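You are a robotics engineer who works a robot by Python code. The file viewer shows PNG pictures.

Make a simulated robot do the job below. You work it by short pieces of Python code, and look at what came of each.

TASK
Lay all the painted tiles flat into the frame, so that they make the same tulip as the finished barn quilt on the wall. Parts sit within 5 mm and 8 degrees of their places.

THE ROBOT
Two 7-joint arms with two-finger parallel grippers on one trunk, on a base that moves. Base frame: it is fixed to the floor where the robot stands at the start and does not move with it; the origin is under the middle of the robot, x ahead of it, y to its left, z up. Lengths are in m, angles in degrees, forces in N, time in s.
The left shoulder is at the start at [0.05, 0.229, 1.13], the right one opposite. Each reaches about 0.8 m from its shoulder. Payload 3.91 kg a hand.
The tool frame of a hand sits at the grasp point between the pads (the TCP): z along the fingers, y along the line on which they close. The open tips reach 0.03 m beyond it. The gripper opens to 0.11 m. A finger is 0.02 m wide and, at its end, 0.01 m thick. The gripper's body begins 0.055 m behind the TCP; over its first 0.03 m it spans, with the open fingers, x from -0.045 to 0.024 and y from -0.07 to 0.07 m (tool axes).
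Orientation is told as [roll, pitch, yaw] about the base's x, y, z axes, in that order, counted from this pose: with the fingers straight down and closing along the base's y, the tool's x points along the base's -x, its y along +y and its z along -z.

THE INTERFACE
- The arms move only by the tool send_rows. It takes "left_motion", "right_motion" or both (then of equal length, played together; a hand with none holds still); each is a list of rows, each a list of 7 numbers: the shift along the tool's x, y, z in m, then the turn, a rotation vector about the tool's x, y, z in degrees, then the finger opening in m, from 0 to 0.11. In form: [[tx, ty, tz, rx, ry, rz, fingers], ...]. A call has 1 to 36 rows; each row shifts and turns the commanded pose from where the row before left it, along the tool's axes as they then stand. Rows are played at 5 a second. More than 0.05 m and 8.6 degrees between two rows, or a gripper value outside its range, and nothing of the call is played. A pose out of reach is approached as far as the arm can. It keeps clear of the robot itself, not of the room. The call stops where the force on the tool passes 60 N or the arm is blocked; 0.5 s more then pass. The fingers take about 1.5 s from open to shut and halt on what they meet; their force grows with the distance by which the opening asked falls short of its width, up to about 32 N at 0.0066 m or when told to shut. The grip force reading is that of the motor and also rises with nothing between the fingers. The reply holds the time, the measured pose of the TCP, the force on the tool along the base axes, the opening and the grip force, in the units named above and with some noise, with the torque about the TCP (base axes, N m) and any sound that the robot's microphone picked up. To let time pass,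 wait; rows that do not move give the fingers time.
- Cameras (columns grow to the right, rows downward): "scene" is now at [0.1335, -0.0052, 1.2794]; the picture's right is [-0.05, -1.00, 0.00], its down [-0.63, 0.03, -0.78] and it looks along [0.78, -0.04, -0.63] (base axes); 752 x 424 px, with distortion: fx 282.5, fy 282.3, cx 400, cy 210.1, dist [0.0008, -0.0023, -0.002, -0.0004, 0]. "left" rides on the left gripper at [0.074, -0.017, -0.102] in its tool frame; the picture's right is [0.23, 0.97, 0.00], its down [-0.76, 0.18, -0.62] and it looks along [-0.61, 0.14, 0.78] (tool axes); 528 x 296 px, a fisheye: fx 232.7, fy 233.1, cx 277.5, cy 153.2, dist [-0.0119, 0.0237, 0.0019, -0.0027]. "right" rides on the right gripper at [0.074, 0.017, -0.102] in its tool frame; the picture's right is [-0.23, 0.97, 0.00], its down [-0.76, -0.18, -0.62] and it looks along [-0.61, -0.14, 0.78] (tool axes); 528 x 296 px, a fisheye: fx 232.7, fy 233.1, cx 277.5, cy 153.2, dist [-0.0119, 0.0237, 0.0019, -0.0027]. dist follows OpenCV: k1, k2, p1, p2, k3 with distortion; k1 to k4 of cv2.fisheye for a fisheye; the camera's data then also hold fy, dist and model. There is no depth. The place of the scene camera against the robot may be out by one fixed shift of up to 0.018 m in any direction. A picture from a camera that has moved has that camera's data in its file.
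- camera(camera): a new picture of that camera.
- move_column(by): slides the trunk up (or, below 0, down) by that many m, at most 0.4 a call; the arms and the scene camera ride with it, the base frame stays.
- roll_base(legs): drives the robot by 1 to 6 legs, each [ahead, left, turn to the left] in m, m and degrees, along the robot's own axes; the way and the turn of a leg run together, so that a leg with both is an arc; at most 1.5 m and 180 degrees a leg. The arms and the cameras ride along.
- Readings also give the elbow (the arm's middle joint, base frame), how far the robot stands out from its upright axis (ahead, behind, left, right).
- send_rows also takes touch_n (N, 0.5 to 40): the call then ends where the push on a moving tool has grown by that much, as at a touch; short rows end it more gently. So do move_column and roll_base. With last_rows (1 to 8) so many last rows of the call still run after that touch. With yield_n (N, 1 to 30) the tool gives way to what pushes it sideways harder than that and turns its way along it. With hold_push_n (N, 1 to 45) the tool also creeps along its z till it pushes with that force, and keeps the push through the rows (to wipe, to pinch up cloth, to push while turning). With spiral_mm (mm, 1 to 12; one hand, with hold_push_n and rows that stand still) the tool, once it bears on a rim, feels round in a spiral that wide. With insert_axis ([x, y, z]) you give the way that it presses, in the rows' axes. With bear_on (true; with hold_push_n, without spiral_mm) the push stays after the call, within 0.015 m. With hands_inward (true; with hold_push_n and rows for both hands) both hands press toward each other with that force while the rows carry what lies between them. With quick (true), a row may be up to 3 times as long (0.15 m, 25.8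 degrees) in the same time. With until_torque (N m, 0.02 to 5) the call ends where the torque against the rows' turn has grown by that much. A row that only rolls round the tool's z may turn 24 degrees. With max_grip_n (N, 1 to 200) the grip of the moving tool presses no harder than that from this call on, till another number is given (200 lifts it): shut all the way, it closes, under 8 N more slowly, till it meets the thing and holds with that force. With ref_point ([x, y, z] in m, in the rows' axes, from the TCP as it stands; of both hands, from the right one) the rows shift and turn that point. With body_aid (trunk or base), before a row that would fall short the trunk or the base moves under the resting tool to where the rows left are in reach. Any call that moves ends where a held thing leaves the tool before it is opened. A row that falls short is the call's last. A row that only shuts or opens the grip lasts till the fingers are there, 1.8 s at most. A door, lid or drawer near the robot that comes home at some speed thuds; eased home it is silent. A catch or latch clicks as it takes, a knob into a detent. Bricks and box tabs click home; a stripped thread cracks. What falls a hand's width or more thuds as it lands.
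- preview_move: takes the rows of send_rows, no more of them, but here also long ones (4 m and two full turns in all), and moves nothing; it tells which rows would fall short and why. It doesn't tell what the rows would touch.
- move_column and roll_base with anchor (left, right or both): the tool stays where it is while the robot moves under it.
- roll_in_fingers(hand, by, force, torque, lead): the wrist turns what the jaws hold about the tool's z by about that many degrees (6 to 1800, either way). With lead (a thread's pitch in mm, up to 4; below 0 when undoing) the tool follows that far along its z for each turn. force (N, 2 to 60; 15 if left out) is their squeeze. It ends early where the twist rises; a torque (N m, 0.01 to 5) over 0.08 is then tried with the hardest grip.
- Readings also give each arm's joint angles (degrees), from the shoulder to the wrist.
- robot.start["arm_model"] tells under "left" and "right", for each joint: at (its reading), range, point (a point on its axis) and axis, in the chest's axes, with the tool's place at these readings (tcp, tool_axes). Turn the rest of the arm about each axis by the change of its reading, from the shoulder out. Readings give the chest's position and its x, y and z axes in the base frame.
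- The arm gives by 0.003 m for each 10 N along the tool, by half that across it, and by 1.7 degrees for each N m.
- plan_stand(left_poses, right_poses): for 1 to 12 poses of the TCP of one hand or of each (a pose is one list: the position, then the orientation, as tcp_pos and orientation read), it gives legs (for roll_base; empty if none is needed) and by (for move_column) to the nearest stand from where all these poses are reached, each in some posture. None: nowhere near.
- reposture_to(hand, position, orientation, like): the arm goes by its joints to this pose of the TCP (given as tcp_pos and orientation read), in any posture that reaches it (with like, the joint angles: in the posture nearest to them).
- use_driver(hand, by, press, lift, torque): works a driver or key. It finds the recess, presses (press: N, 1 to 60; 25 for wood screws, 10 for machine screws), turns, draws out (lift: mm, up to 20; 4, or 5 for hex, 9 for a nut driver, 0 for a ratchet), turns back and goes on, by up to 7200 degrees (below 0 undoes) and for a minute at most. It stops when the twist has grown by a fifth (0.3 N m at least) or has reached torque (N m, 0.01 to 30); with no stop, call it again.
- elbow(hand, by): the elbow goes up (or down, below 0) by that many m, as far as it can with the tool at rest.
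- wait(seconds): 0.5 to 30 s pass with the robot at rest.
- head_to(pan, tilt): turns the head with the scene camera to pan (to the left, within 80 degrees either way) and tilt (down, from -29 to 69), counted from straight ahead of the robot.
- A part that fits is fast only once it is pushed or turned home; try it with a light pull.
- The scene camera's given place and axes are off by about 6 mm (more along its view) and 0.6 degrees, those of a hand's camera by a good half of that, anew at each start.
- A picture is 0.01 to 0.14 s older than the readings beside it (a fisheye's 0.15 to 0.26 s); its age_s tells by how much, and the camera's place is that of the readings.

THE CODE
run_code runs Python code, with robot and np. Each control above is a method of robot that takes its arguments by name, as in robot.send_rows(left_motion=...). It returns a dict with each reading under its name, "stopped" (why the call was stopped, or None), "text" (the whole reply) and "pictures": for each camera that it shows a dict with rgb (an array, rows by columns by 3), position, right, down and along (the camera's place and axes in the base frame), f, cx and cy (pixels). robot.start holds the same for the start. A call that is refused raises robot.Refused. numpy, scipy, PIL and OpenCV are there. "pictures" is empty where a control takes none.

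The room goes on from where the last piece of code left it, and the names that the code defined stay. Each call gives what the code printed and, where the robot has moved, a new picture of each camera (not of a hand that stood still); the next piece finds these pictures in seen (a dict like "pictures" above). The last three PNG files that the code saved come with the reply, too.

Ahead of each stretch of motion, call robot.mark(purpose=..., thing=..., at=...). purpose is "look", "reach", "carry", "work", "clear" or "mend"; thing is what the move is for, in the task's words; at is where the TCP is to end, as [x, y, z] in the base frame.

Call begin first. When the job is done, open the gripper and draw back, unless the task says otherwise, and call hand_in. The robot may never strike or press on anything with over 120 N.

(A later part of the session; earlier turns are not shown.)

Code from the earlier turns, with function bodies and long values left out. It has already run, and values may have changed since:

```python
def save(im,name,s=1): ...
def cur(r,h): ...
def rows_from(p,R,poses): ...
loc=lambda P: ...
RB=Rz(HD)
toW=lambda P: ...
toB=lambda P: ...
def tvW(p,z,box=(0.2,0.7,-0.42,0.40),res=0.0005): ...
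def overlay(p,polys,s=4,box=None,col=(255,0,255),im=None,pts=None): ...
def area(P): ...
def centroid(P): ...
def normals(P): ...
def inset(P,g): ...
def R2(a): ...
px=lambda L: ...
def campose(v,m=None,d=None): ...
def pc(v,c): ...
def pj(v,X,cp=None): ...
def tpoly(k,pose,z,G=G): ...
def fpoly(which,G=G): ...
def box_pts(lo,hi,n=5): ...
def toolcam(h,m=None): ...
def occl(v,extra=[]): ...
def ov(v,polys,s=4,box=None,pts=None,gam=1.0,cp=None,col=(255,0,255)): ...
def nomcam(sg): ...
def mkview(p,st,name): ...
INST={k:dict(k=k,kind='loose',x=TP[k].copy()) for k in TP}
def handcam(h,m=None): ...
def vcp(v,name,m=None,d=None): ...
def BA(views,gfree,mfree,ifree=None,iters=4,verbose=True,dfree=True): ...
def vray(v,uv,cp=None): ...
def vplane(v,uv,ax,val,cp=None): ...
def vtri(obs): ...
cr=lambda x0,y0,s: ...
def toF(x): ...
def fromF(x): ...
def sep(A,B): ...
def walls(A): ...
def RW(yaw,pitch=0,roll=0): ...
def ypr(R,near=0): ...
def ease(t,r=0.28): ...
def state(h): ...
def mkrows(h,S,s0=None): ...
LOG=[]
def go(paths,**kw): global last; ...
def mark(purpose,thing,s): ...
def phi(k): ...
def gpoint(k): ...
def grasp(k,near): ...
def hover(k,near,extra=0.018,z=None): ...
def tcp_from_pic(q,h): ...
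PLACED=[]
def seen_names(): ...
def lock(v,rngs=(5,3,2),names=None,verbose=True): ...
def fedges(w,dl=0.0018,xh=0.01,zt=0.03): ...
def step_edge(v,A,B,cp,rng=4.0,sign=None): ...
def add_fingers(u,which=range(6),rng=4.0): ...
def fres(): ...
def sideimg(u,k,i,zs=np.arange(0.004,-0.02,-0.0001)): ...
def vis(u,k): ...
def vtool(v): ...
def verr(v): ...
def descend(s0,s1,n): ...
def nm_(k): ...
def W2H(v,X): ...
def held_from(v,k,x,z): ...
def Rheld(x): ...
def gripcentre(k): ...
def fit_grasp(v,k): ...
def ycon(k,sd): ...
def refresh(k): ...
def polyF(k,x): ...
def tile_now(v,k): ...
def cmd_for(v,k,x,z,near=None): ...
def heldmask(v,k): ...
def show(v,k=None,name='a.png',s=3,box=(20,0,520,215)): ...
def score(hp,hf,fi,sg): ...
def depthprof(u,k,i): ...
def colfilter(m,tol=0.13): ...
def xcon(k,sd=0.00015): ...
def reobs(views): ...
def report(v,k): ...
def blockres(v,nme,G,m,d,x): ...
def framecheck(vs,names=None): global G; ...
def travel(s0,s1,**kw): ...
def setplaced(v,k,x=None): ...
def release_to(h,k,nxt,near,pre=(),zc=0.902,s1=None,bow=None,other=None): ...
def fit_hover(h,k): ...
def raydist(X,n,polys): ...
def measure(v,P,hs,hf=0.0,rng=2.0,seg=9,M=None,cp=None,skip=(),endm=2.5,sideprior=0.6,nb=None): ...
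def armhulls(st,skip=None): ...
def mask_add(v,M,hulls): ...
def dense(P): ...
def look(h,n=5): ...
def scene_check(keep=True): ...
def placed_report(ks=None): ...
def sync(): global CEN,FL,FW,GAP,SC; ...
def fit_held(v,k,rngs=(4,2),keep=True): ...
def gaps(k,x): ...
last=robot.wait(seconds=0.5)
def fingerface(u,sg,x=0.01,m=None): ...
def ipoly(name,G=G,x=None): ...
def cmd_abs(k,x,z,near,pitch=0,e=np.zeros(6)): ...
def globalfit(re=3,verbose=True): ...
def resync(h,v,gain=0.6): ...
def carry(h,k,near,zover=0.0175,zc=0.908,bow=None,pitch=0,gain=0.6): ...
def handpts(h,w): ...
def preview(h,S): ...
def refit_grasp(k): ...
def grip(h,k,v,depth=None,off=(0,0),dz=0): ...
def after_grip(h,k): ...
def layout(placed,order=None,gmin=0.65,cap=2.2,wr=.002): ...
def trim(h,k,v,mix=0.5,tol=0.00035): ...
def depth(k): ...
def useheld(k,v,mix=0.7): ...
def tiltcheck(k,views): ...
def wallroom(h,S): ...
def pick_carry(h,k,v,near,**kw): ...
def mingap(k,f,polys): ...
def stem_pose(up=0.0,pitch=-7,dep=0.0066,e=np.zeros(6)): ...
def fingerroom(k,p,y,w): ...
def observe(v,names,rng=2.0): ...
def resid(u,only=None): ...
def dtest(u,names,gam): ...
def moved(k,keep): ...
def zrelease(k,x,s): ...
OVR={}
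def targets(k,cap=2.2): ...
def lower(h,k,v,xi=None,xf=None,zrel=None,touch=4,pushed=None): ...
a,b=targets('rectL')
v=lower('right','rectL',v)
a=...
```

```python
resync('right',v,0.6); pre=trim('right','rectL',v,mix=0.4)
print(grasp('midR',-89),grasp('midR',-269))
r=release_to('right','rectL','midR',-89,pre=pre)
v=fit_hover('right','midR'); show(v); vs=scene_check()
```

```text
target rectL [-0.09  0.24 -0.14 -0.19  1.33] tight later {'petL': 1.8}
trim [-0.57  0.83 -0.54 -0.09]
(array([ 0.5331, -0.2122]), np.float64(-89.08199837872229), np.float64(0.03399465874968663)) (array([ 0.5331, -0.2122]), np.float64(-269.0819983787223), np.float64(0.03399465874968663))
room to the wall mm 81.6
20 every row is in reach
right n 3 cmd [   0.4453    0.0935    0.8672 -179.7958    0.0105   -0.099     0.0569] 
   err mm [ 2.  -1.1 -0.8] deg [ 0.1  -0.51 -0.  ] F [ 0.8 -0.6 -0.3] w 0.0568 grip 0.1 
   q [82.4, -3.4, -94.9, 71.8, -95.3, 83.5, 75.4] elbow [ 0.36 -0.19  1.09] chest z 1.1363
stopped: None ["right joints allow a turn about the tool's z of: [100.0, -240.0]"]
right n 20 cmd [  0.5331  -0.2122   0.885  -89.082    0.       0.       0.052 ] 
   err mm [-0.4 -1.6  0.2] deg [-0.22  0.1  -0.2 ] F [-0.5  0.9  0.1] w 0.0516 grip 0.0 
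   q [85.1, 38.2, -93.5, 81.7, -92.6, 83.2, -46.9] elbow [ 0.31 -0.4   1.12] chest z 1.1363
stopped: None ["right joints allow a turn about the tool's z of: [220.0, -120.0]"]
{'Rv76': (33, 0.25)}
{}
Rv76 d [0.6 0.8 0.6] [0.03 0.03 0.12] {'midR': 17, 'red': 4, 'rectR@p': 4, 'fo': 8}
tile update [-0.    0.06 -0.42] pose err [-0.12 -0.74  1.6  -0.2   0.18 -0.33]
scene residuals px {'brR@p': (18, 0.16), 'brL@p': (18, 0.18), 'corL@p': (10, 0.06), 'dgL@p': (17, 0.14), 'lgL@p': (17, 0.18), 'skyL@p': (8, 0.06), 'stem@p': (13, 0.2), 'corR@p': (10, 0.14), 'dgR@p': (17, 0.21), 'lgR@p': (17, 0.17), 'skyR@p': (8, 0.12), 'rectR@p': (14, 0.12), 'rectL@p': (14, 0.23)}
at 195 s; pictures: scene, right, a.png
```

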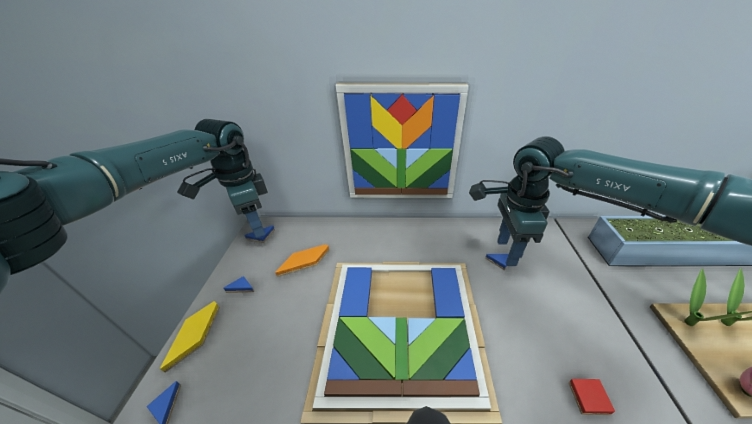

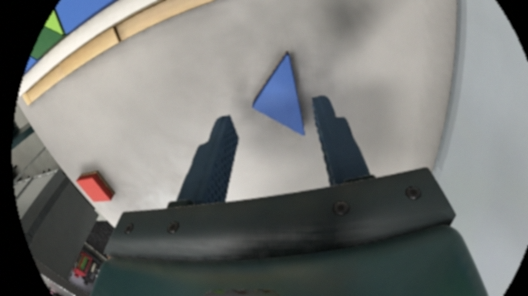

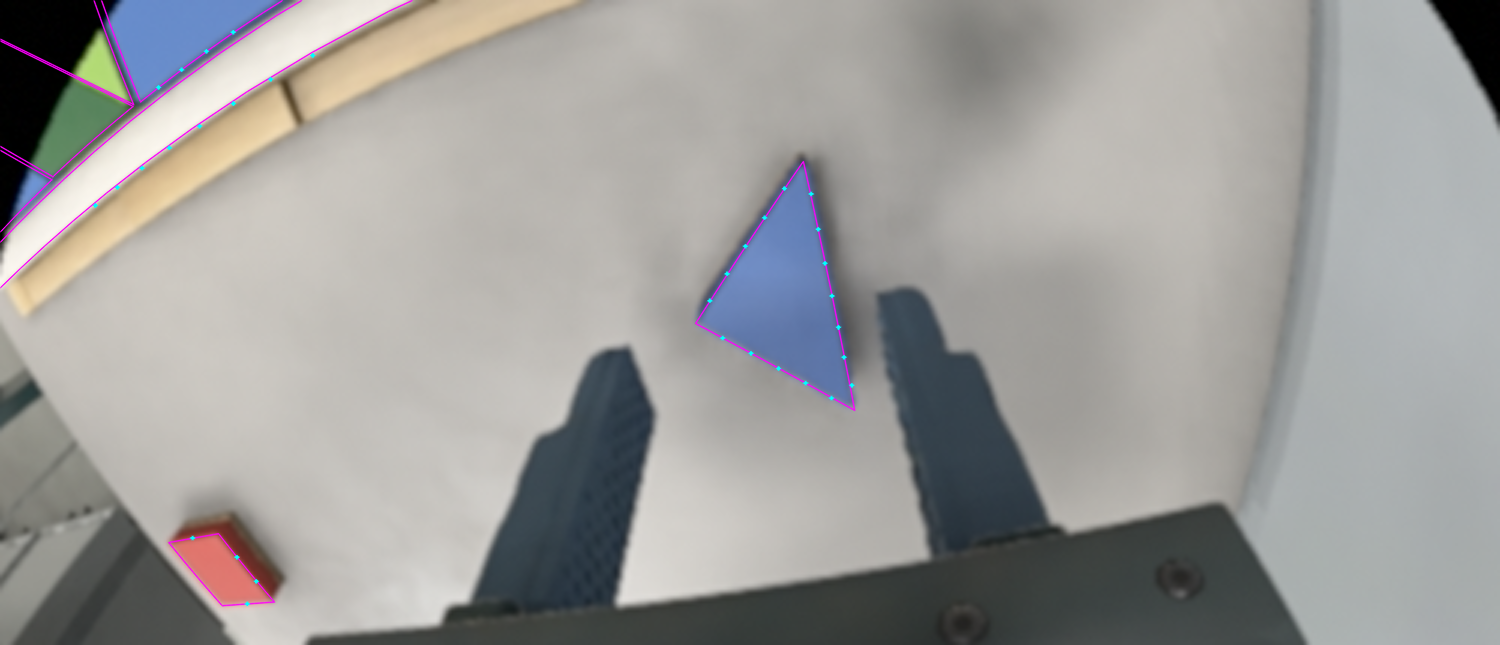

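```python
INST['rectL@p']['prior']=(INST['rectL@p']['x'].copy(),np.array([.001,.001,.7]))
globalfit(verbose=False); placed_report(['rectL','rectR','skyR','skyL','lgL','lgR','stem'])
a,b=targets('midR'); gaps('midR',a); gaps('midR',b)
save(ov(vs,[ipoly(k+'@p') for k in PLACED],6,(310,250,500,420)),'s.png')
```

```text
fit 16.8s
   rectL off mm [0.59 0.65] deg -0.14
   rectR off mm [-0.1  -0.63] deg -0.06
   skyR off mm [-1.83 -0.28] deg -0.33
   skyL off mm [0.16 0.08] deg 0.26
   lgL off mm [-0.52 -0.01] deg -0.16
   lgR off mm [-1.63 -0.5 ] deg -0.33
   stem off mm [-0.86  0.15] deg 0.5
target midR [-1.19 -0.49 -0.76  0.41  2.11] tight later {'petL': 1.8}
gaps mm {'stem': 2.1, 'lgR': 2.8, 'skyR': 2.1, 'rectR': 2.1}
gaps mm {'stem': 3.0, 'lgR': 1.9, 'skyR': 1.7, 'rectR': 1.2}
at 195 s; pictures: s.png
```

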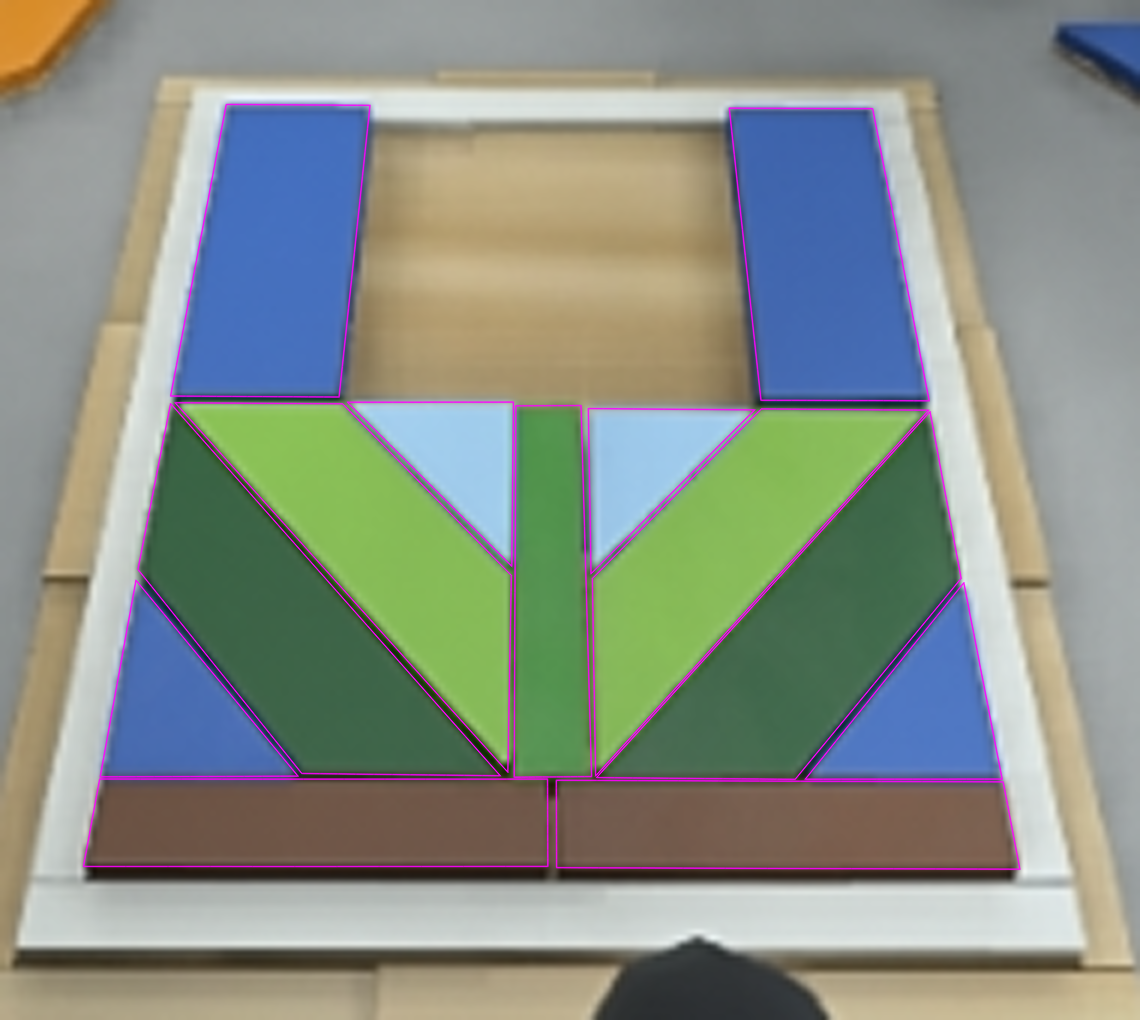

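```python
OVR['midR']=((0.0,0.9),(-1.6,-0.8))
a,b=targets('midR'); gaps('midR',a); gaps('midR',b)
resync('right',v,0.5); v=pick_carry('right','midR',v,-45,gain=0.5)
```

```text
target midR [-1.19 -0.49 -0.76  0.41  2.11] tight later {'petL': 1.8}
gaps mm {'stem': 1.9, 'lgR': 3.7, 'skyR': 2.9, 'rectR': 2.6}
gaps mm {'stem': 3.3, 'lgR': 1.4, 'skyR': 1.3, 'rectR': 0.9}
step [  0.1   1.  -28.2] -0.16 width 0.034 wall 99.6
right n 7 cmd [  0.5331  -0.2117   0.8575 -89.3817   0.0773  -0.1614   0.    ] 
   err mm [ 0.1  0.  -0.9] deg [ 0.08  0.02 -0.24] F [ 0.1 -0.1 -0.3] w 0.0339 grip 12.3 
   q [82.3, 37.2, -94.3, 80.2, -94.2, 80.3, -47.2] elbow [ 0.31 -0.4   1.1 ] chest z 1.1363
stopped: None ["right joints allow a turn about the tool's z of: [220.0, -120.0]"]
{'Rv78': (12, 0.15)}
{}
Rv78 d [1.7 0.8 1.1] [-0.   -0.03  0.12] {'red': 6, 'fo': 6}
shift by grip [1.25 0.23 0.44] edges [4 3 1] rms 0.07
grip centre mm [  1.43  -0.37 -22.43] angle 0.12 tilt [ 0.38 -0.19] pose err [ 1.64  1.07 -0.06  0.18  0.12 -0.22]
grip centre [  1.2   -0.13 -21.75] depth 8.25 sd z 0.3 shift [0.07 0.12 0.75] pose err [ 0.23  0.71 -0.73  0.07  0.13 -0.24]
target midR [-1.19 -0.49 -0.76  0.41  2.11] tight later {'petL': 1.8}
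room to the wall mm 99.3
13 every row is in reach
right n 13 cmd [  0.404   -0.0386   0.8835 -45.2834   0.       0.       0.    ] 
   err mm [-0.9 -0.6 -0.8] deg [-0.22 -0.2  -0.  ] F [ 0.4 -0.4  0.1] w 0.0339 grip 12.3 
   q [86.5, 22.8, -96.7, 104.5, -95.4, 83.2, -52.3] elbow [ 0.34 -0.33  1.11] chest z 1.1308
stopped: None ["right joints allow a turn about the tool's z of: [230.0, -120.0]"]
{'Rv79': (136, 0.22)}
{}
Rv79 d [ 0.9  0.5 -0.4] [-0.07  0.14  0.05] {'red': 4, 'brR@p': 17, 'skyL@p': 4, 'stem@p': 12, 'corR@p': 13, 'dgR@p': 22, 'lgR@p': 17, 'skyR@p': 11, 'rectL@p': 11, 'fi': 9, 'fo': 16}
in hand change [-0.17  0.04 -0.51  0.04 -0.01 -0.04] edges [4 3 1] rms 0.09
neighbours moved by {'dgR@p': [-0.3, 0.1, 0.1], 'lgR@p': [-0.3, -0.1, -0.0], 'rectL@p': [0.2, 0.0, 0.1]}
tile off nominal mm [-0.22  0.32] deg -0.15 over seat 17.2 tilt [-0.48  0.05] pose err [-0.24 -0.5  -0.84 -0.15 -0.16 -0.09]
gaps mm {'stem': 2.2, 'lgR': 3.4, 'skyR': 2.8, 'rectR': 2.0}
at 200 s; pictures: scene, right, g.png, a.png
```

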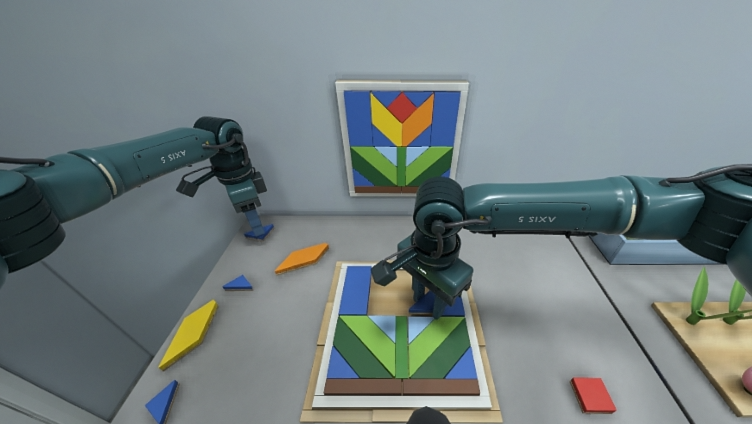

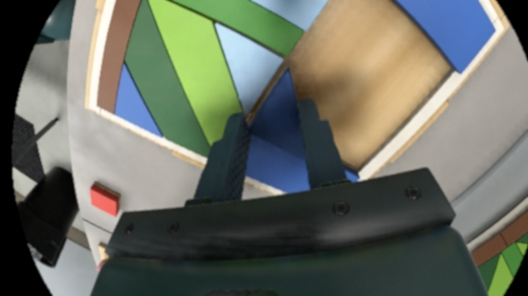

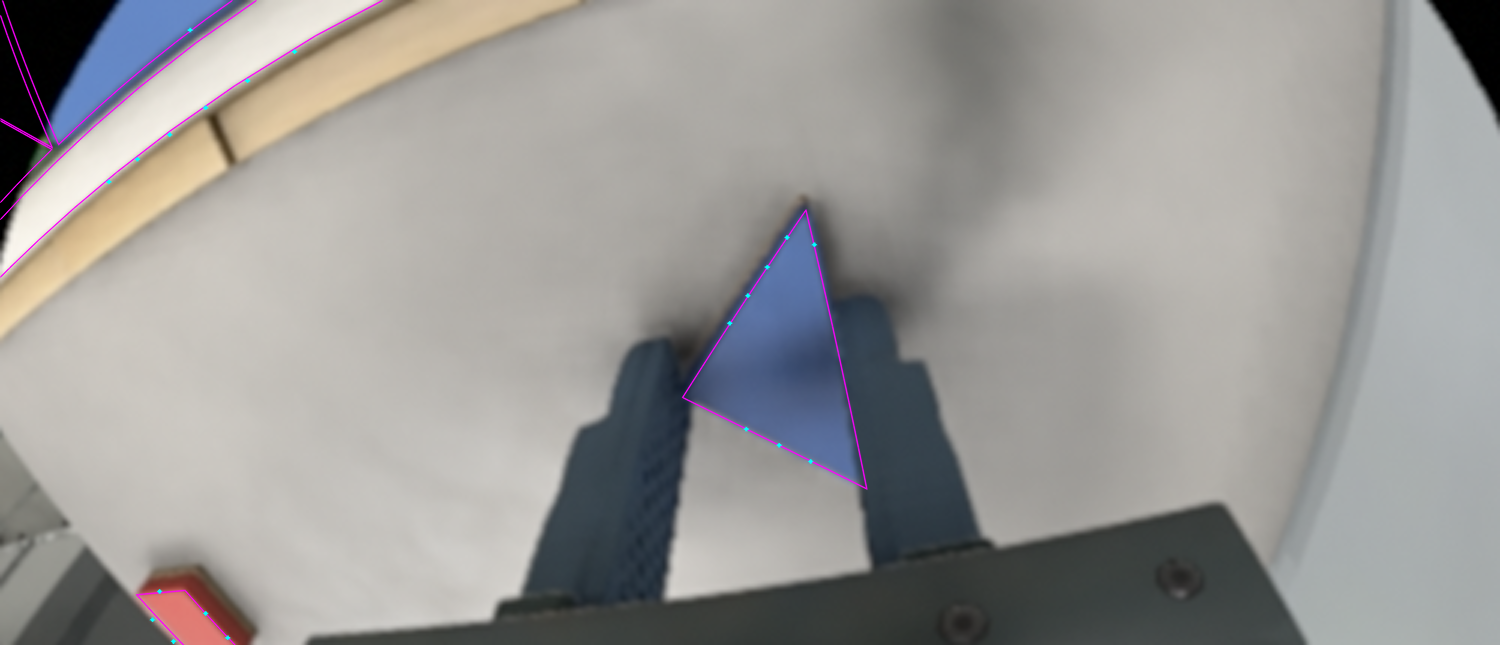

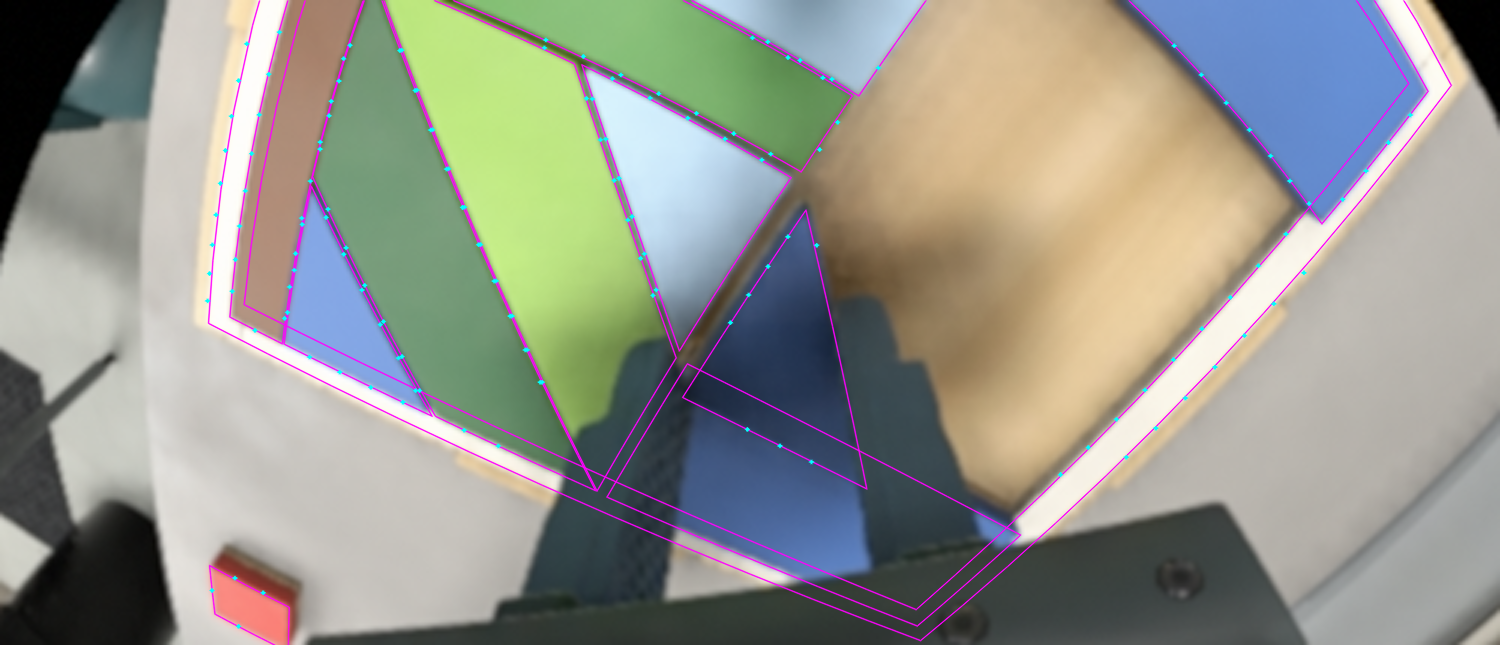

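```python
useheld('midR',v,0.5)
v=lower('right','midR',v)
```

```text
target midR [-1.19 -0.45 -0.81  0.43  2.13] tight later {'petL': 1.8}
release height 9.8 correction [ 0.28  0.47 -0.4   0.4 ]
right n 11 cmd [  0.4027  -0.0398   0.8762 -44.8827   0.       0.       0.    ] 
   err mm [ 0.2 -0.2 -0.2] deg [-0.02 -0.2  -0.1 ] F [ 0.3 -0.4  0.8] w 0.0339 grip 12.2 
   q [85.8, 22.7, -97.2, 104.3, -96.2, 82.6, -52.8] elbow [ 0.34 -0.33  1.11] chest z 1.1308
stopped: None ["right joints allow a turn about the tool's z of: [230.0, -120.0]"]
{'Rv80': (136, 0.18)}
{}
Rv80 d [ 0.7  0.4 -0.6] [-0.02  0.03 -0.03] {'red': 4, 'brR@p': 17, 'skyL@p': 5, 'stem@p': 13, 'corR@p': 14, 'dgR@p': 21, 'lgR@p': 16, 'skyR@p': 12, 'rectL@p': 10, 'fi': 8, 'fo': 16}
in hand change [ 0.22  0.17 -0.23  0.02 -0.   -0.01] edges [0 2 1] rms 0.04
neighbours moved by {'stem@p': [0.2, 0.1, -0.1]}
tile off nominal mm [-0.49  0.2 ] deg 0.08 over seat 10.4 tilt [-0.5   0.06] pose err [ 0.87  0.5  -0.24 -0.07 -0.17 -0.09]
gaps mm {'stem': 2.4, 'lgR': 3.1, 'skyR': 2.4, 'rectR': 1.9}
at 203 s; pictures: scene, right, a.png
```

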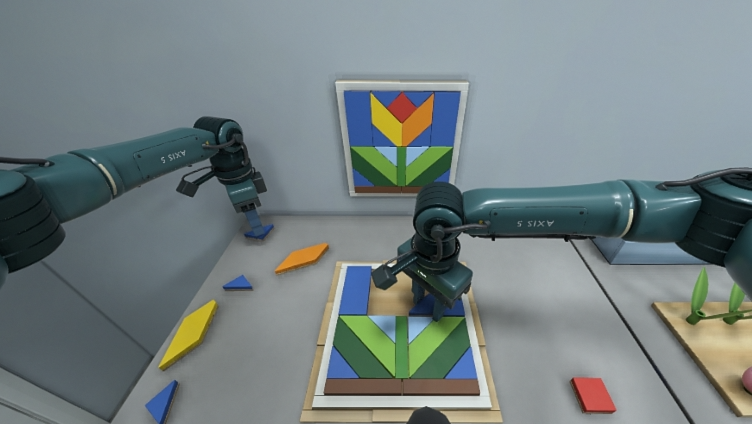

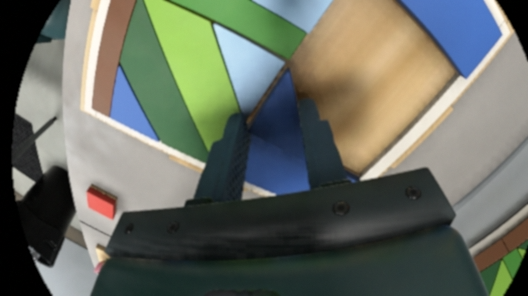

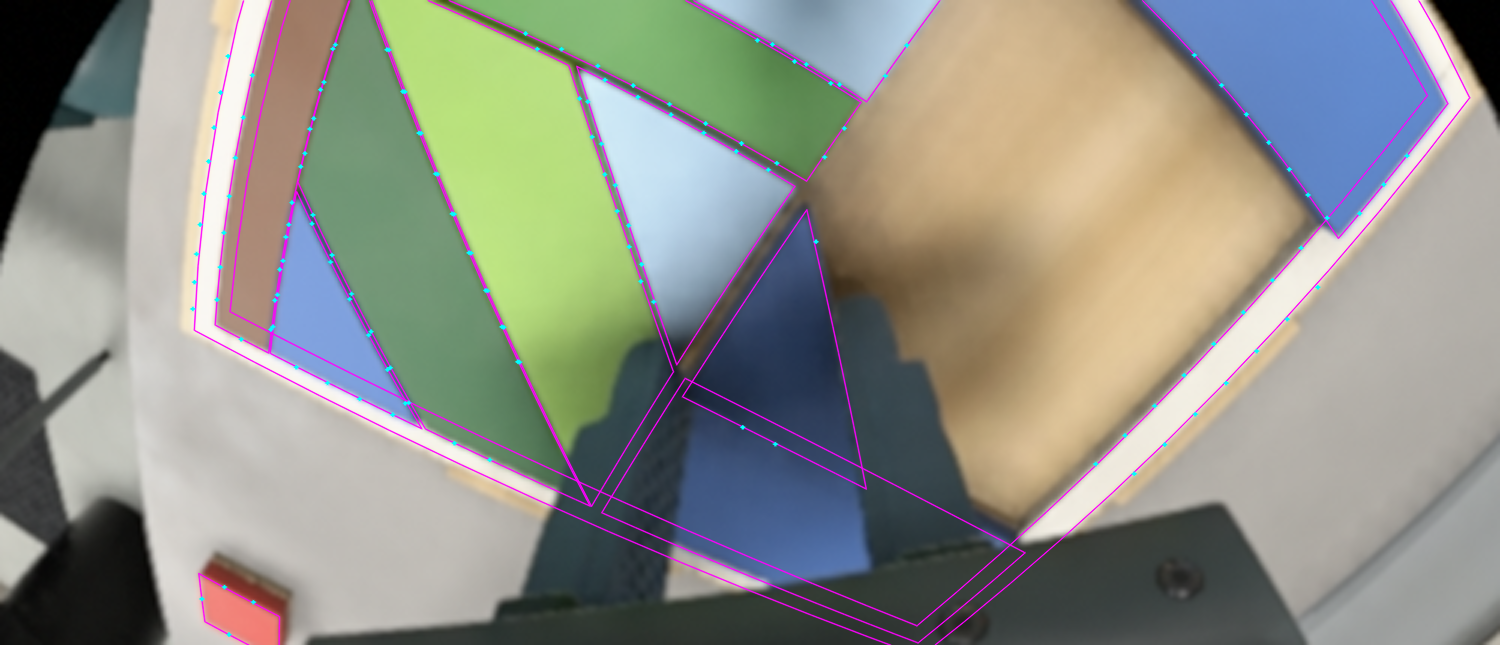

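```python
resync('right',v,0.6); pre=trim('right','midR',v,mix=0.0)
print(grasp('red',-91))
r=release_to('right','midR','red',-91,pre=pre)
vr=fit_hover('right','red'); show(vr,name='r.png'); vs=scene_check()
v=fit_hover('left','midL'); show(v)
```

```text
target midR [-1.08 -0.33 -0.82  0.44  2.14] tight later {'petR': 1.8, 'petL': 1.8, 'red': 1.9}
trim [-1.11 -1.   -0.61 -0.08]
(array([ 0.2757, -0.2692]), np.float64(-90.69974068621347), np.float64(0.041298087675880196))
room to the wall mm 212.7
15 every row is in reach
right n 3 cmd [  0.4021  -0.0405   0.8754 -45.0028  -0.1021  -0.0511   0.0593] 
   err mm [-0.2 -0.1  0.4] deg [ 0.1  -0.1  -0.05] F [-0.4 -0.   0.5] w 0.0595 grip 0.0 
   q [85.8, 23.0, -97.2, 104.8, -96.2, 82.6, -52.6] elbow [ 0.34 -0.34  1.11] chest z 1.1308
stopped: None ["right joints allow a turn about the tool's z of: [230.0, -120.0]"]
right n 15 cmd [  0.2757  -0.2692   0.885  -90.6997   0.       0.       0.0593] 
   err mm [-0.8 -2.2  1.2] deg [0.2 0.  0. ] F [-0.1 -1.  -0.1] w 0.0595 grip 0.1 
   q [84.0, 78.9, -99.0, 142.1, -102.6, 81.8, -25.3] elbow [ 0.13 -0.53  1.12] chest z 1.1335
stopped: None ["right joints allow a turn about the tool's z of: [190.0, -140.0]"]
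{'Rv81': (17, 0.12)}
{}
Rv81 d [-0.2 -0.2 -1.1] [-0.03 -0.01  0.06] {'red': 17}
tile update [-0.01  0.04 -0.23] pose err [-0.45 -2.53 -0.06  0.28 -0.02  0.1 ]
scene residuals px {'brR@p': (18, 0.36), 'brL@p': (18, 0.36), 'corL@p': (10, 0.11), 'dgL@p': (17, 0.16), 'lgL@p': (17, 0.18), 'skyL@p': (8, 0.09), 'stem@p': (13, 0.24), 'corR@p': (10, 0.13), 'dgR@p': (17, 0.13), 'lgR@p': (17, 0.13), 'skyR@p': (8, 0.13), 'rectR@p': (6, 0.24), 'rectL@p': (12, 0.17), 'midR@p': (7, 0.3)}
{'Lv83': (50, 0.18)}
{}
Lv83 d [ 0.4 -0.8  0.1] [ 0.08 -0.01 -0.03] {'midL': 18, 'topL': 5, 'petR': 14, 'rectR@p': 4, 'rectL@p': 9}
tile update [-0.06  0.04 -0.13] pose err [-0.34 -0.18  1.35 -0.11  0.07  0.44]
at 207 s; pictures: scene, right, r.png, a.png
```

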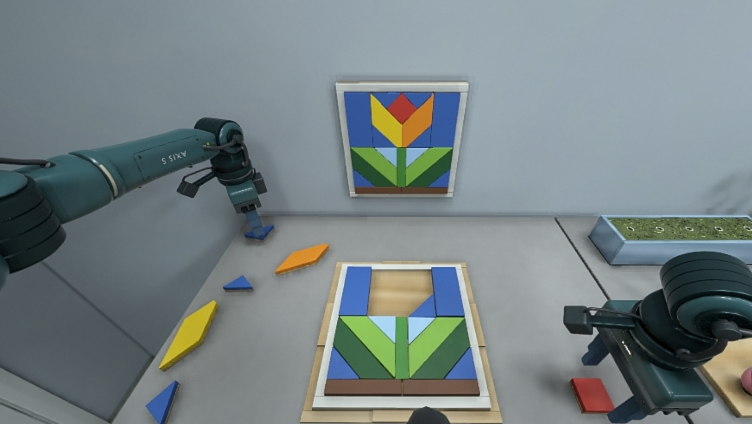

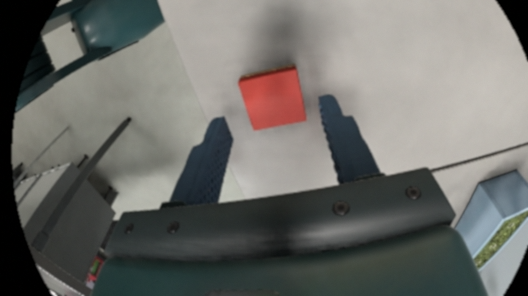

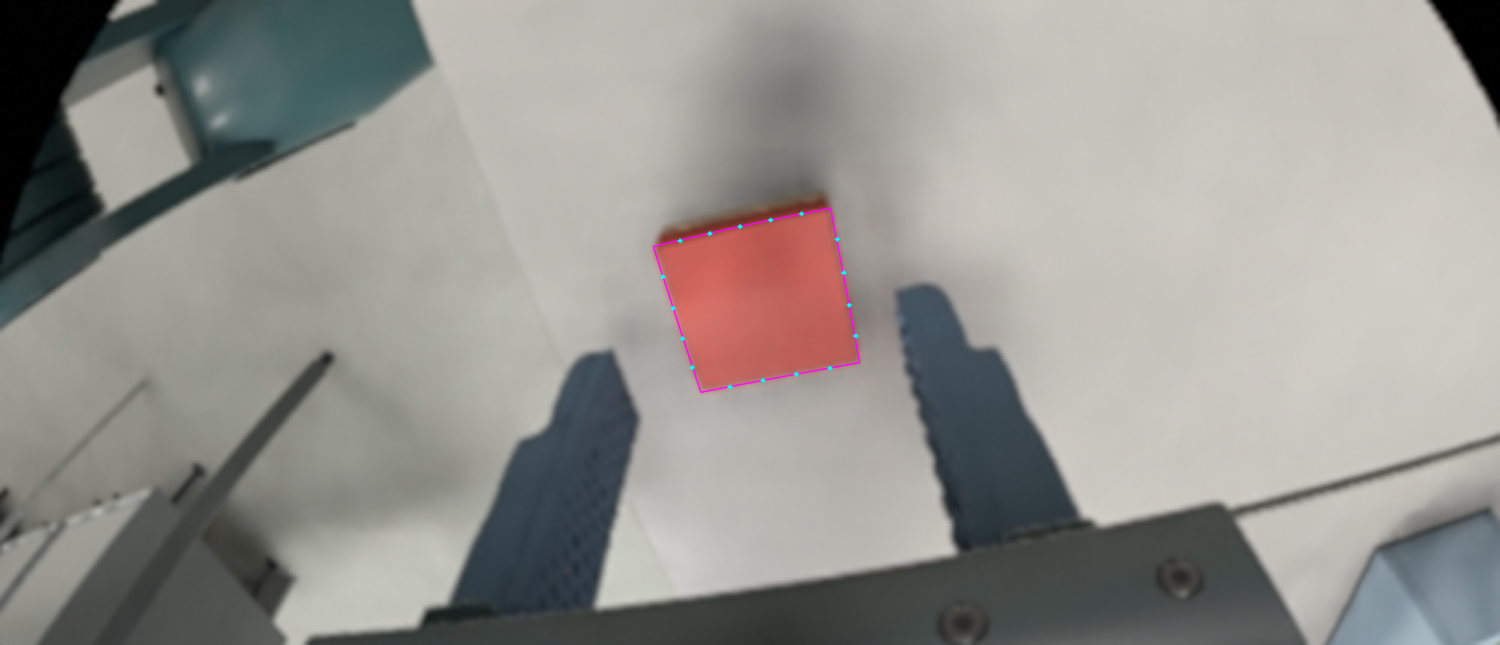

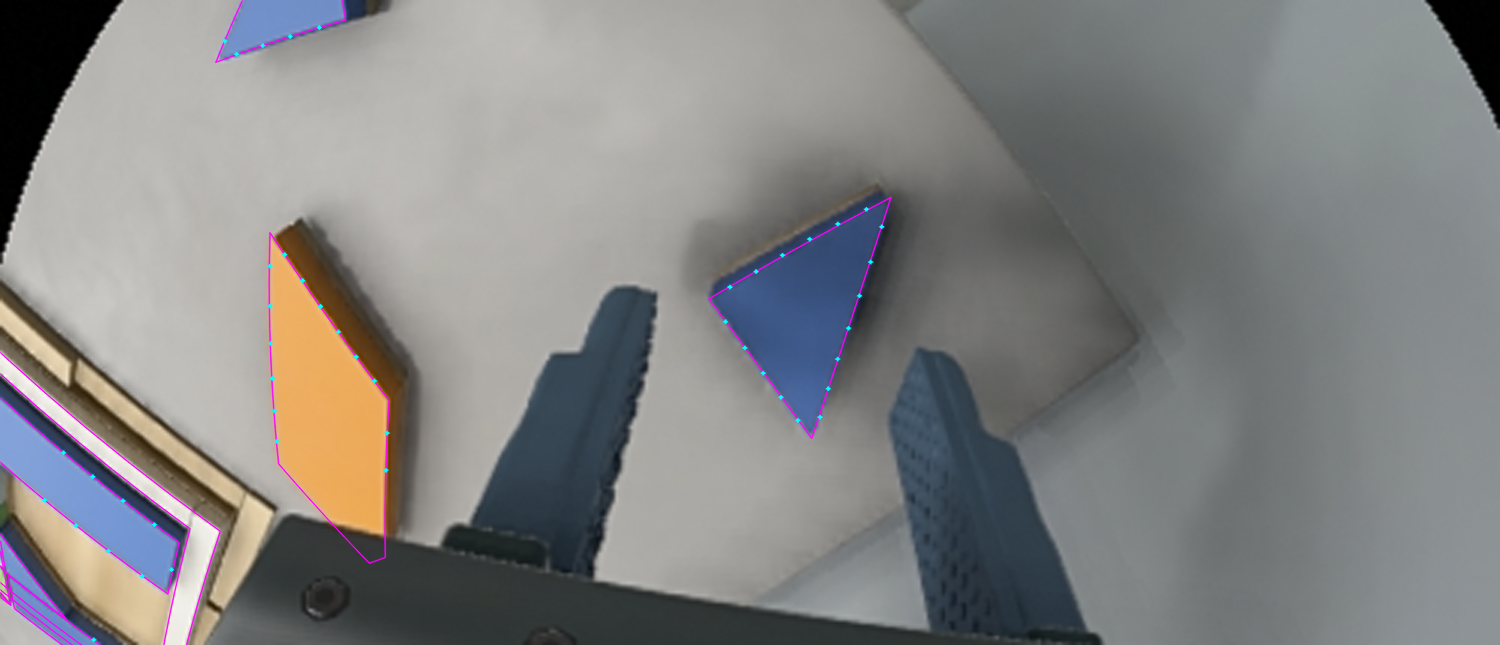

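```python
globalfit(verbose=False); placed_report(['rectL','rectR','skyR','skyL','lgL','lgR','stem','midR'])
a,b=targets('midL'); gaps('midL',a); gaps('midL',b)
save(ov(vs,[ipoly(k+'@p') for k in PLACED],6,(310,250,500,420)),'s.png')
L=layout({j:toF(INST[j+'@p']['x']) for j in PLACED},cap=2.2); print({k:np.round(x,2) for k,x in L.items()})
```

```text
fit 17.1s
   rectL off mm [0.78 0.63] deg -0.05
   rectR off mm [-0.13 -0.6 ] deg -0.06
   skyR off mm [-1.91 -0.22] deg -0.45
   skyL off mm [0.19 0.1 ] deg 0.26
   lgL off mm [-0.49 -0.  ] deg -0.15
   lgR off mm [-1.76 -0.55] deg -0.26
   stem off mm [-0.72  0.21] deg 0.5
   midR off mm [-1.23 -0.41] deg 0.12
target midL [ 0.15  0.39  1.33 -0.43  2.2 ] tight later {'petR': 1.9, 'petL': 1.8, 'red': 1.9}
gaps mm {'lgL': 2.9, 'skyL': 2.2, 'stem': 3.3, 'rectL': 2.2}
gaps mm {'lgL': 1.7, 'skyL': 1.0, 'stem': 2.1, 'rectL': 1.4}
{'midL': array([ 0.15,  0.39,  1.33, -0.43,  2.2 ]), 'petR': array([-1.12, -1.08,  0.1 ,  0.14,  1.87]), 'petL': array([-0.53,  0.39,  0.2 , -0.44,  1.76]), 'topL': array([ 0.15, -0.2 , -1.03, -1.63,  2.2 ]), 'topR': array([ 0.27, -0.96, -1.03,  0.35,  2.2 ]), 'red': array([-0.29, -0.38, -0.49, -0.64,  1.89])}
at 207 s; pictures: s.png
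```

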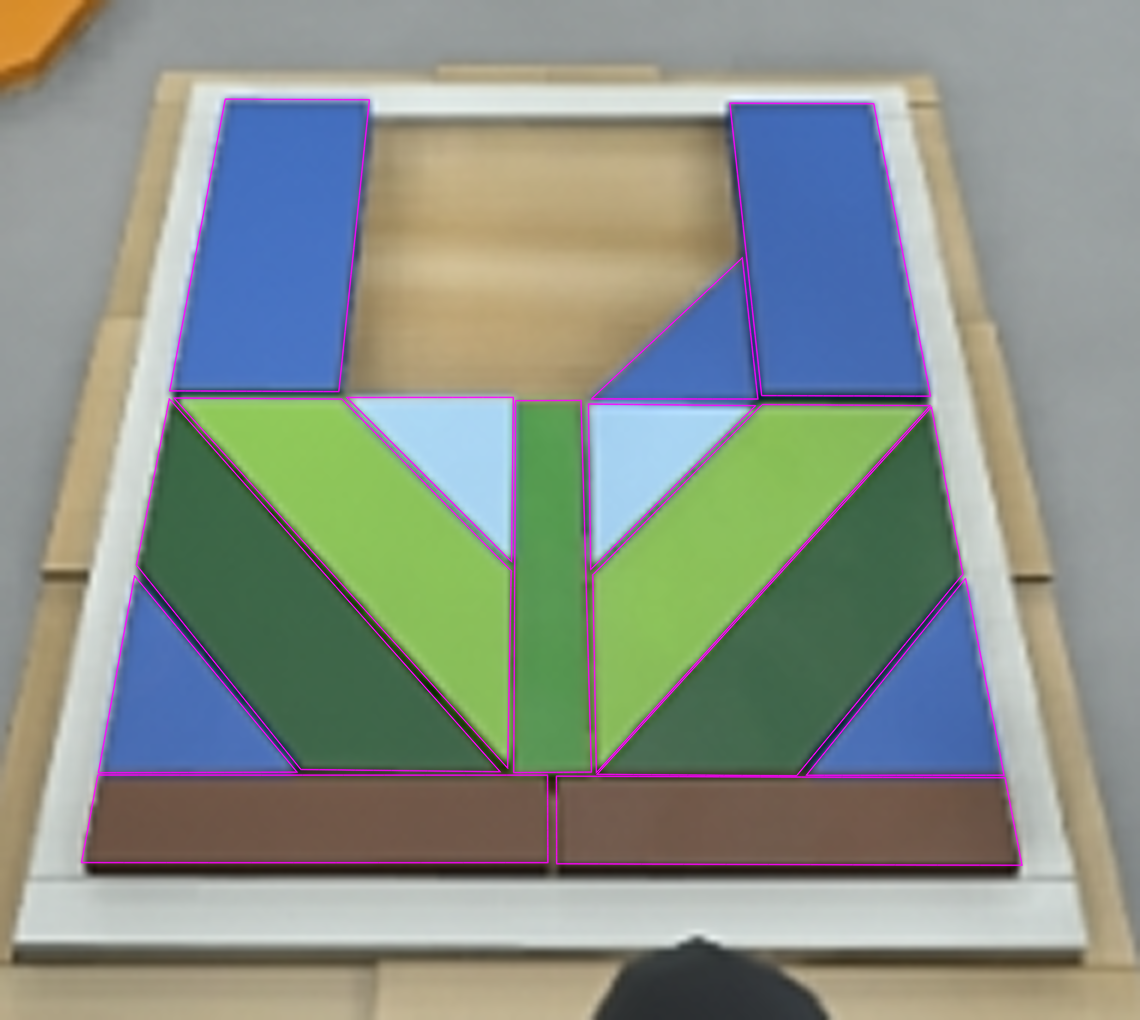

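```python
OVR['midL']=((1.6,-0.7),(-0.2,0.9))
a,b=targets('midL'); gaps('midL',a); gaps('midL',b)
resync('left',v,0.5); v=pick_carry('left','midL',v,225,gain=0.5)
```

```text
target midL [ 0.15  0.39  1.33 -0.43  2.2 ] tight later {'petR': 1.9, 'petL': 1.8, 'red': 1.9}
gaps mm {'lgL': 3.2, 'skyL': 2.5, 'stem': 3.5, 'rectL': 2.5}
gaps mm {'lgL': 1.4, 'skyL': 0.7, 'stem': 2.2, 'rectL': 0.9}
step [  0.7   0.1 -28.1] -0.02 width 0.034 wall 24.6
left n 7 cmd [  0.6077   0.3398   0.8575 303.0888   0.0167   0.213    0.    ] 
   err mm [-0.7  0.5  1.8] deg [-0.09 -0.02  0.19] F [ 0.1  0.2 -0.7] w 0.0333 grip 15.9 
   q [84.8, 34.8, -98.6, 48.5, -85.8, 78.4, 136.7] elbow [0.31 0.39 1.11] chest z 1.1335
stopped: None ["left joints allow a turn about the tool's z of: [300.0, -30.0]"]
{'Lv84': (24, 0.13)}
{}
Lv84 d [-0.4 -1.  -1.5] [-0.04  0.06  0.12] {'topL': 4, 'petR': 11, 'rectR@p': 2, 'rectL@p': 7}
shift by grip [-1.72 -0.07  0.19] edges [6 4 2] rms 0.12
grip centre mm [ -0.54  -0.3  -21.86] angle 0.08 tilt [-0.29 -0.09] pose err [-1.44 -0.49 -0.7   0.06  0.08  0.07]
grip centre [  0.05  -0.2  -22.58] depth 7.42 sd z 0.26 shift [-0.67 -0.28  0.18] pose err [-0.83 -0.3   0.03 -0.08  0.1   0.17]
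target midL [ 0.15  0.39  1.33 -0.43  2.2 ] tight later {'petR': 1.9, 'petL': 1.8, 'red': 1.9}
room to the wall mm 25.1
18 every row is in reach
left n 18 cmd [  0.4061   0.0537   0.8845 225.0413   0.       0.       0.    ] 
   err mm [-0.9  1.3  0. ] deg [-0.04 -0.1  -0.  ] F [-0.7 -0.  -0.1] w 0.0333 grip 15.3 
   q [88.7, 25.4, -99.9, 105.8, -94.0, 80.1, 125.8] elbow [0.34 0.34 1.13] chest z 1.1353
stopped: None ["left joints allow a turn about the tool's z of: [290.0, -40.0]"]
{'Lv85': (107, 0.15)}
{}
Lv85 d [ 0.6  0.2 -0.5] [-0.05  0.1  -0.07] {'brL@p': 5, 'corL@p': 12, 'dgL@p': 14, 'lgL@p': 7, 'skyL@p': 2, 'stem@p': 3, 'skyR@p': 2, 'rectR@p': 8, 'rectL@p': 15, 'fi': 8, 'fo': 31}
in hand change [ 0.43  0.33 -0.   -0.01 -0.05  0.01] edges [6 4 2] rms 0.12
neighbours moved by {'brL@p': [-0.2, -0.1, -0.1], 'dgL@p': [-0.1, -0.0, 0.2], 'lgL@p': [-0.0, -0.0, 0.2], 'stem@p': [0.2, 0.2, -0.2], 'rectL@p': [-0.1, 0.1, -0.2]}
tile off nominal mm [0.66 0.4 ] deg -0.06 over seat 17.4 tilt [ 0.38 -0.07] pose err [-0.93  1.15 -0.57 -0.06 -0.1   0.06]
gaps mm {'lgL': 2.3, 'skyL': 1.5, 'stem': 2.3, 'rectL': 1.5}
at 214 s; pictures: scene, left, g.png, a.png
```

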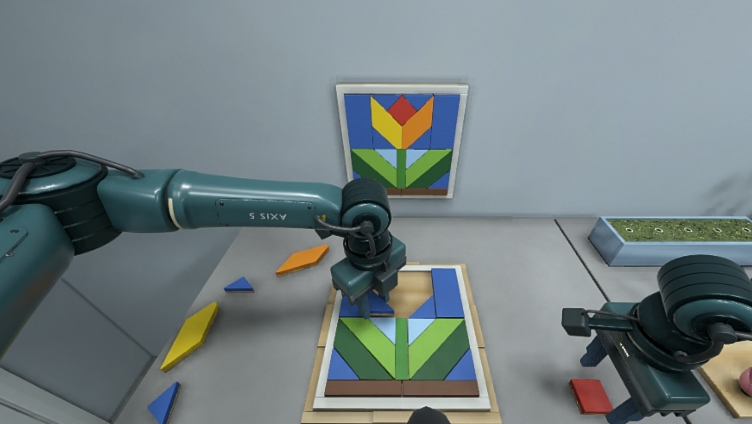

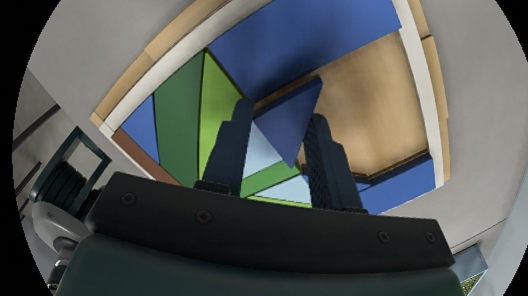

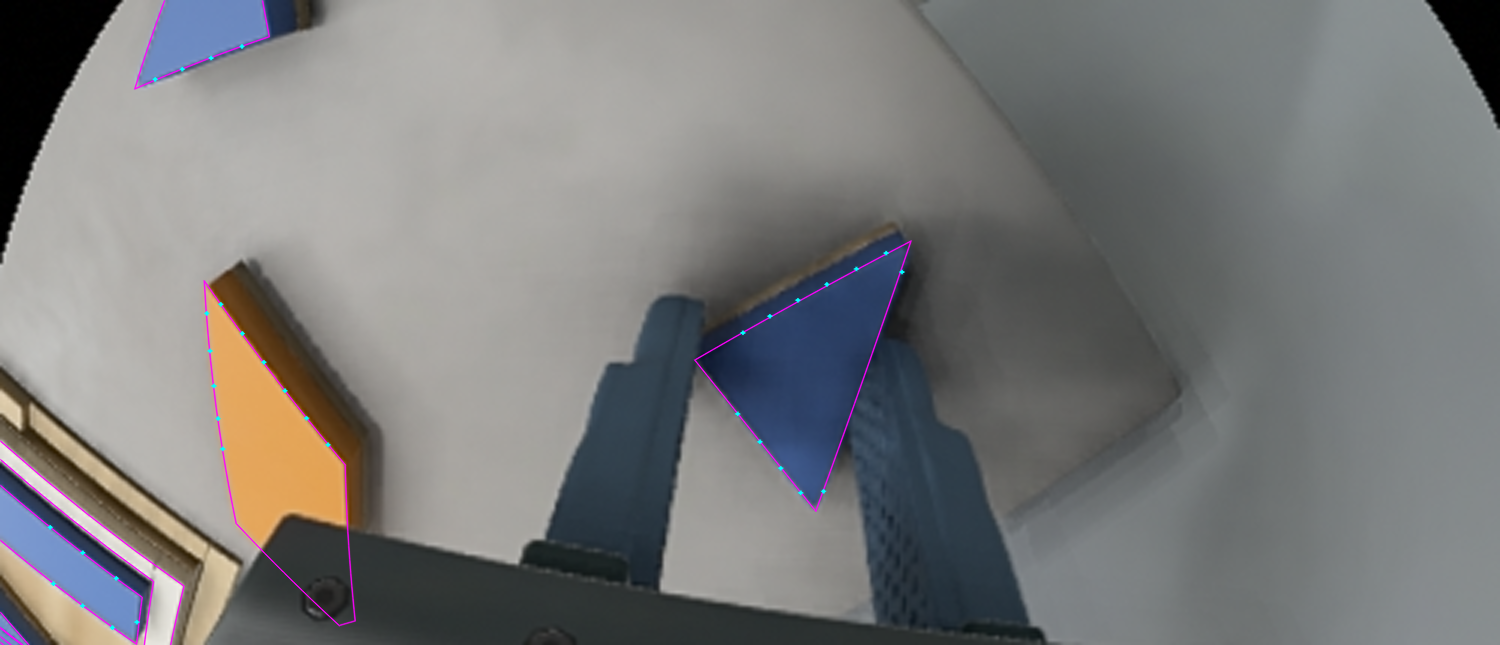

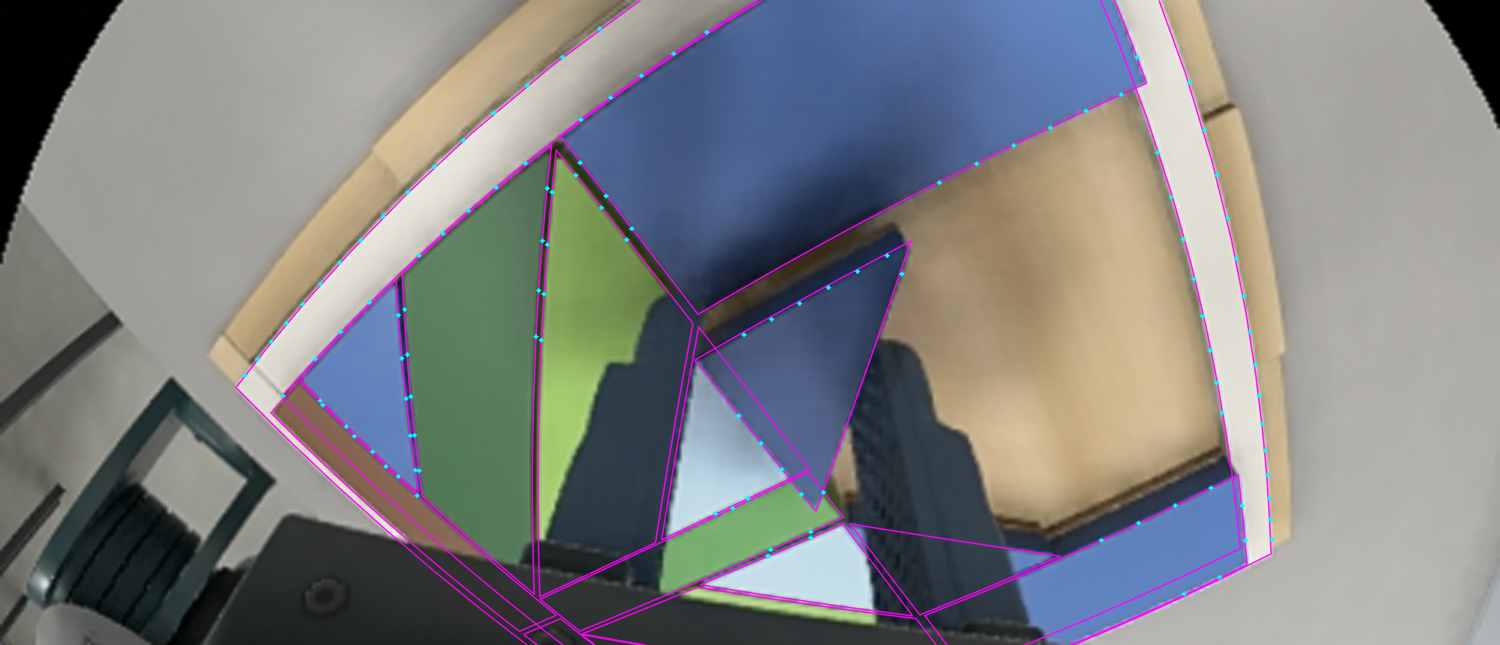

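```python
useheld('midL',v,0.6)
OVR['midL']=((1.2,-0.2),(-0.2,0.9))
v=lower('left','midL',v)
```

```text
target midL [ 0.13  0.44  1.29 -0.35  2.2 ] tight later {'petR': 1.8, 'petL': 1.8, 'red': 1.8}
release height 8.9 correction [ 0.58 -0.28 -0.4   0.06]
left n 11 cmd [  0.4053   0.0545   0.8759 225.1058   0.       0.       0.    ] 
   err mm [ 0.1  0.6 -0.1] deg [-0.11 -0.1  -0.  ] F [ 0.  -1.3 -0.2] w 0.0333 grip 15.8 
   q [87.8, 25.4, -100.5, 105.5, -95.0, 79.4, 125.8] elbow [0.34 0.34 1.12] chest z 1.1353
stopped: None ["left joints allow a turn about the tool's z of: [290.0, -40.0]"]
{'Lv86': (107, 0.12)}
{}
Lv86 d [ 0.2  0.4 -0.5] [-0.04 -0.   -0.01] {'brL@p': 4, 'corL@p': 11, 'dgL@p': 14, 'lgL@p': 7, 'skyL@p': 2, 'stem@p': 2, 'skyR@p': 1, 'rectR@p': 8, 'rectL@p': 18, 'fi': 8, 'fo': 32}
in hand change [ 0.11  0.08 -0.    0.04 -0.06 -0.  ] edges [6 4 2] rms 0.13
neighbours moved by {'brL@p': [-0.0, 0.2, 0.1], 'dgL@p': [0.2, 0.3, 0.1]}
tile off nominal mm [0.78 0.63] deg -0.02 over seat 8.9 tilt [ 0.4 -0.1] pose err [ 0.06  0.88 -0.54 -0.08 -0.1   0.06]
gaps mm {'lgL': 2.5, 'skyL': 1.7, 'stem': 2.3, 'rectL': 1.3}
at 216 s; pictures: scene, left, a.png
```

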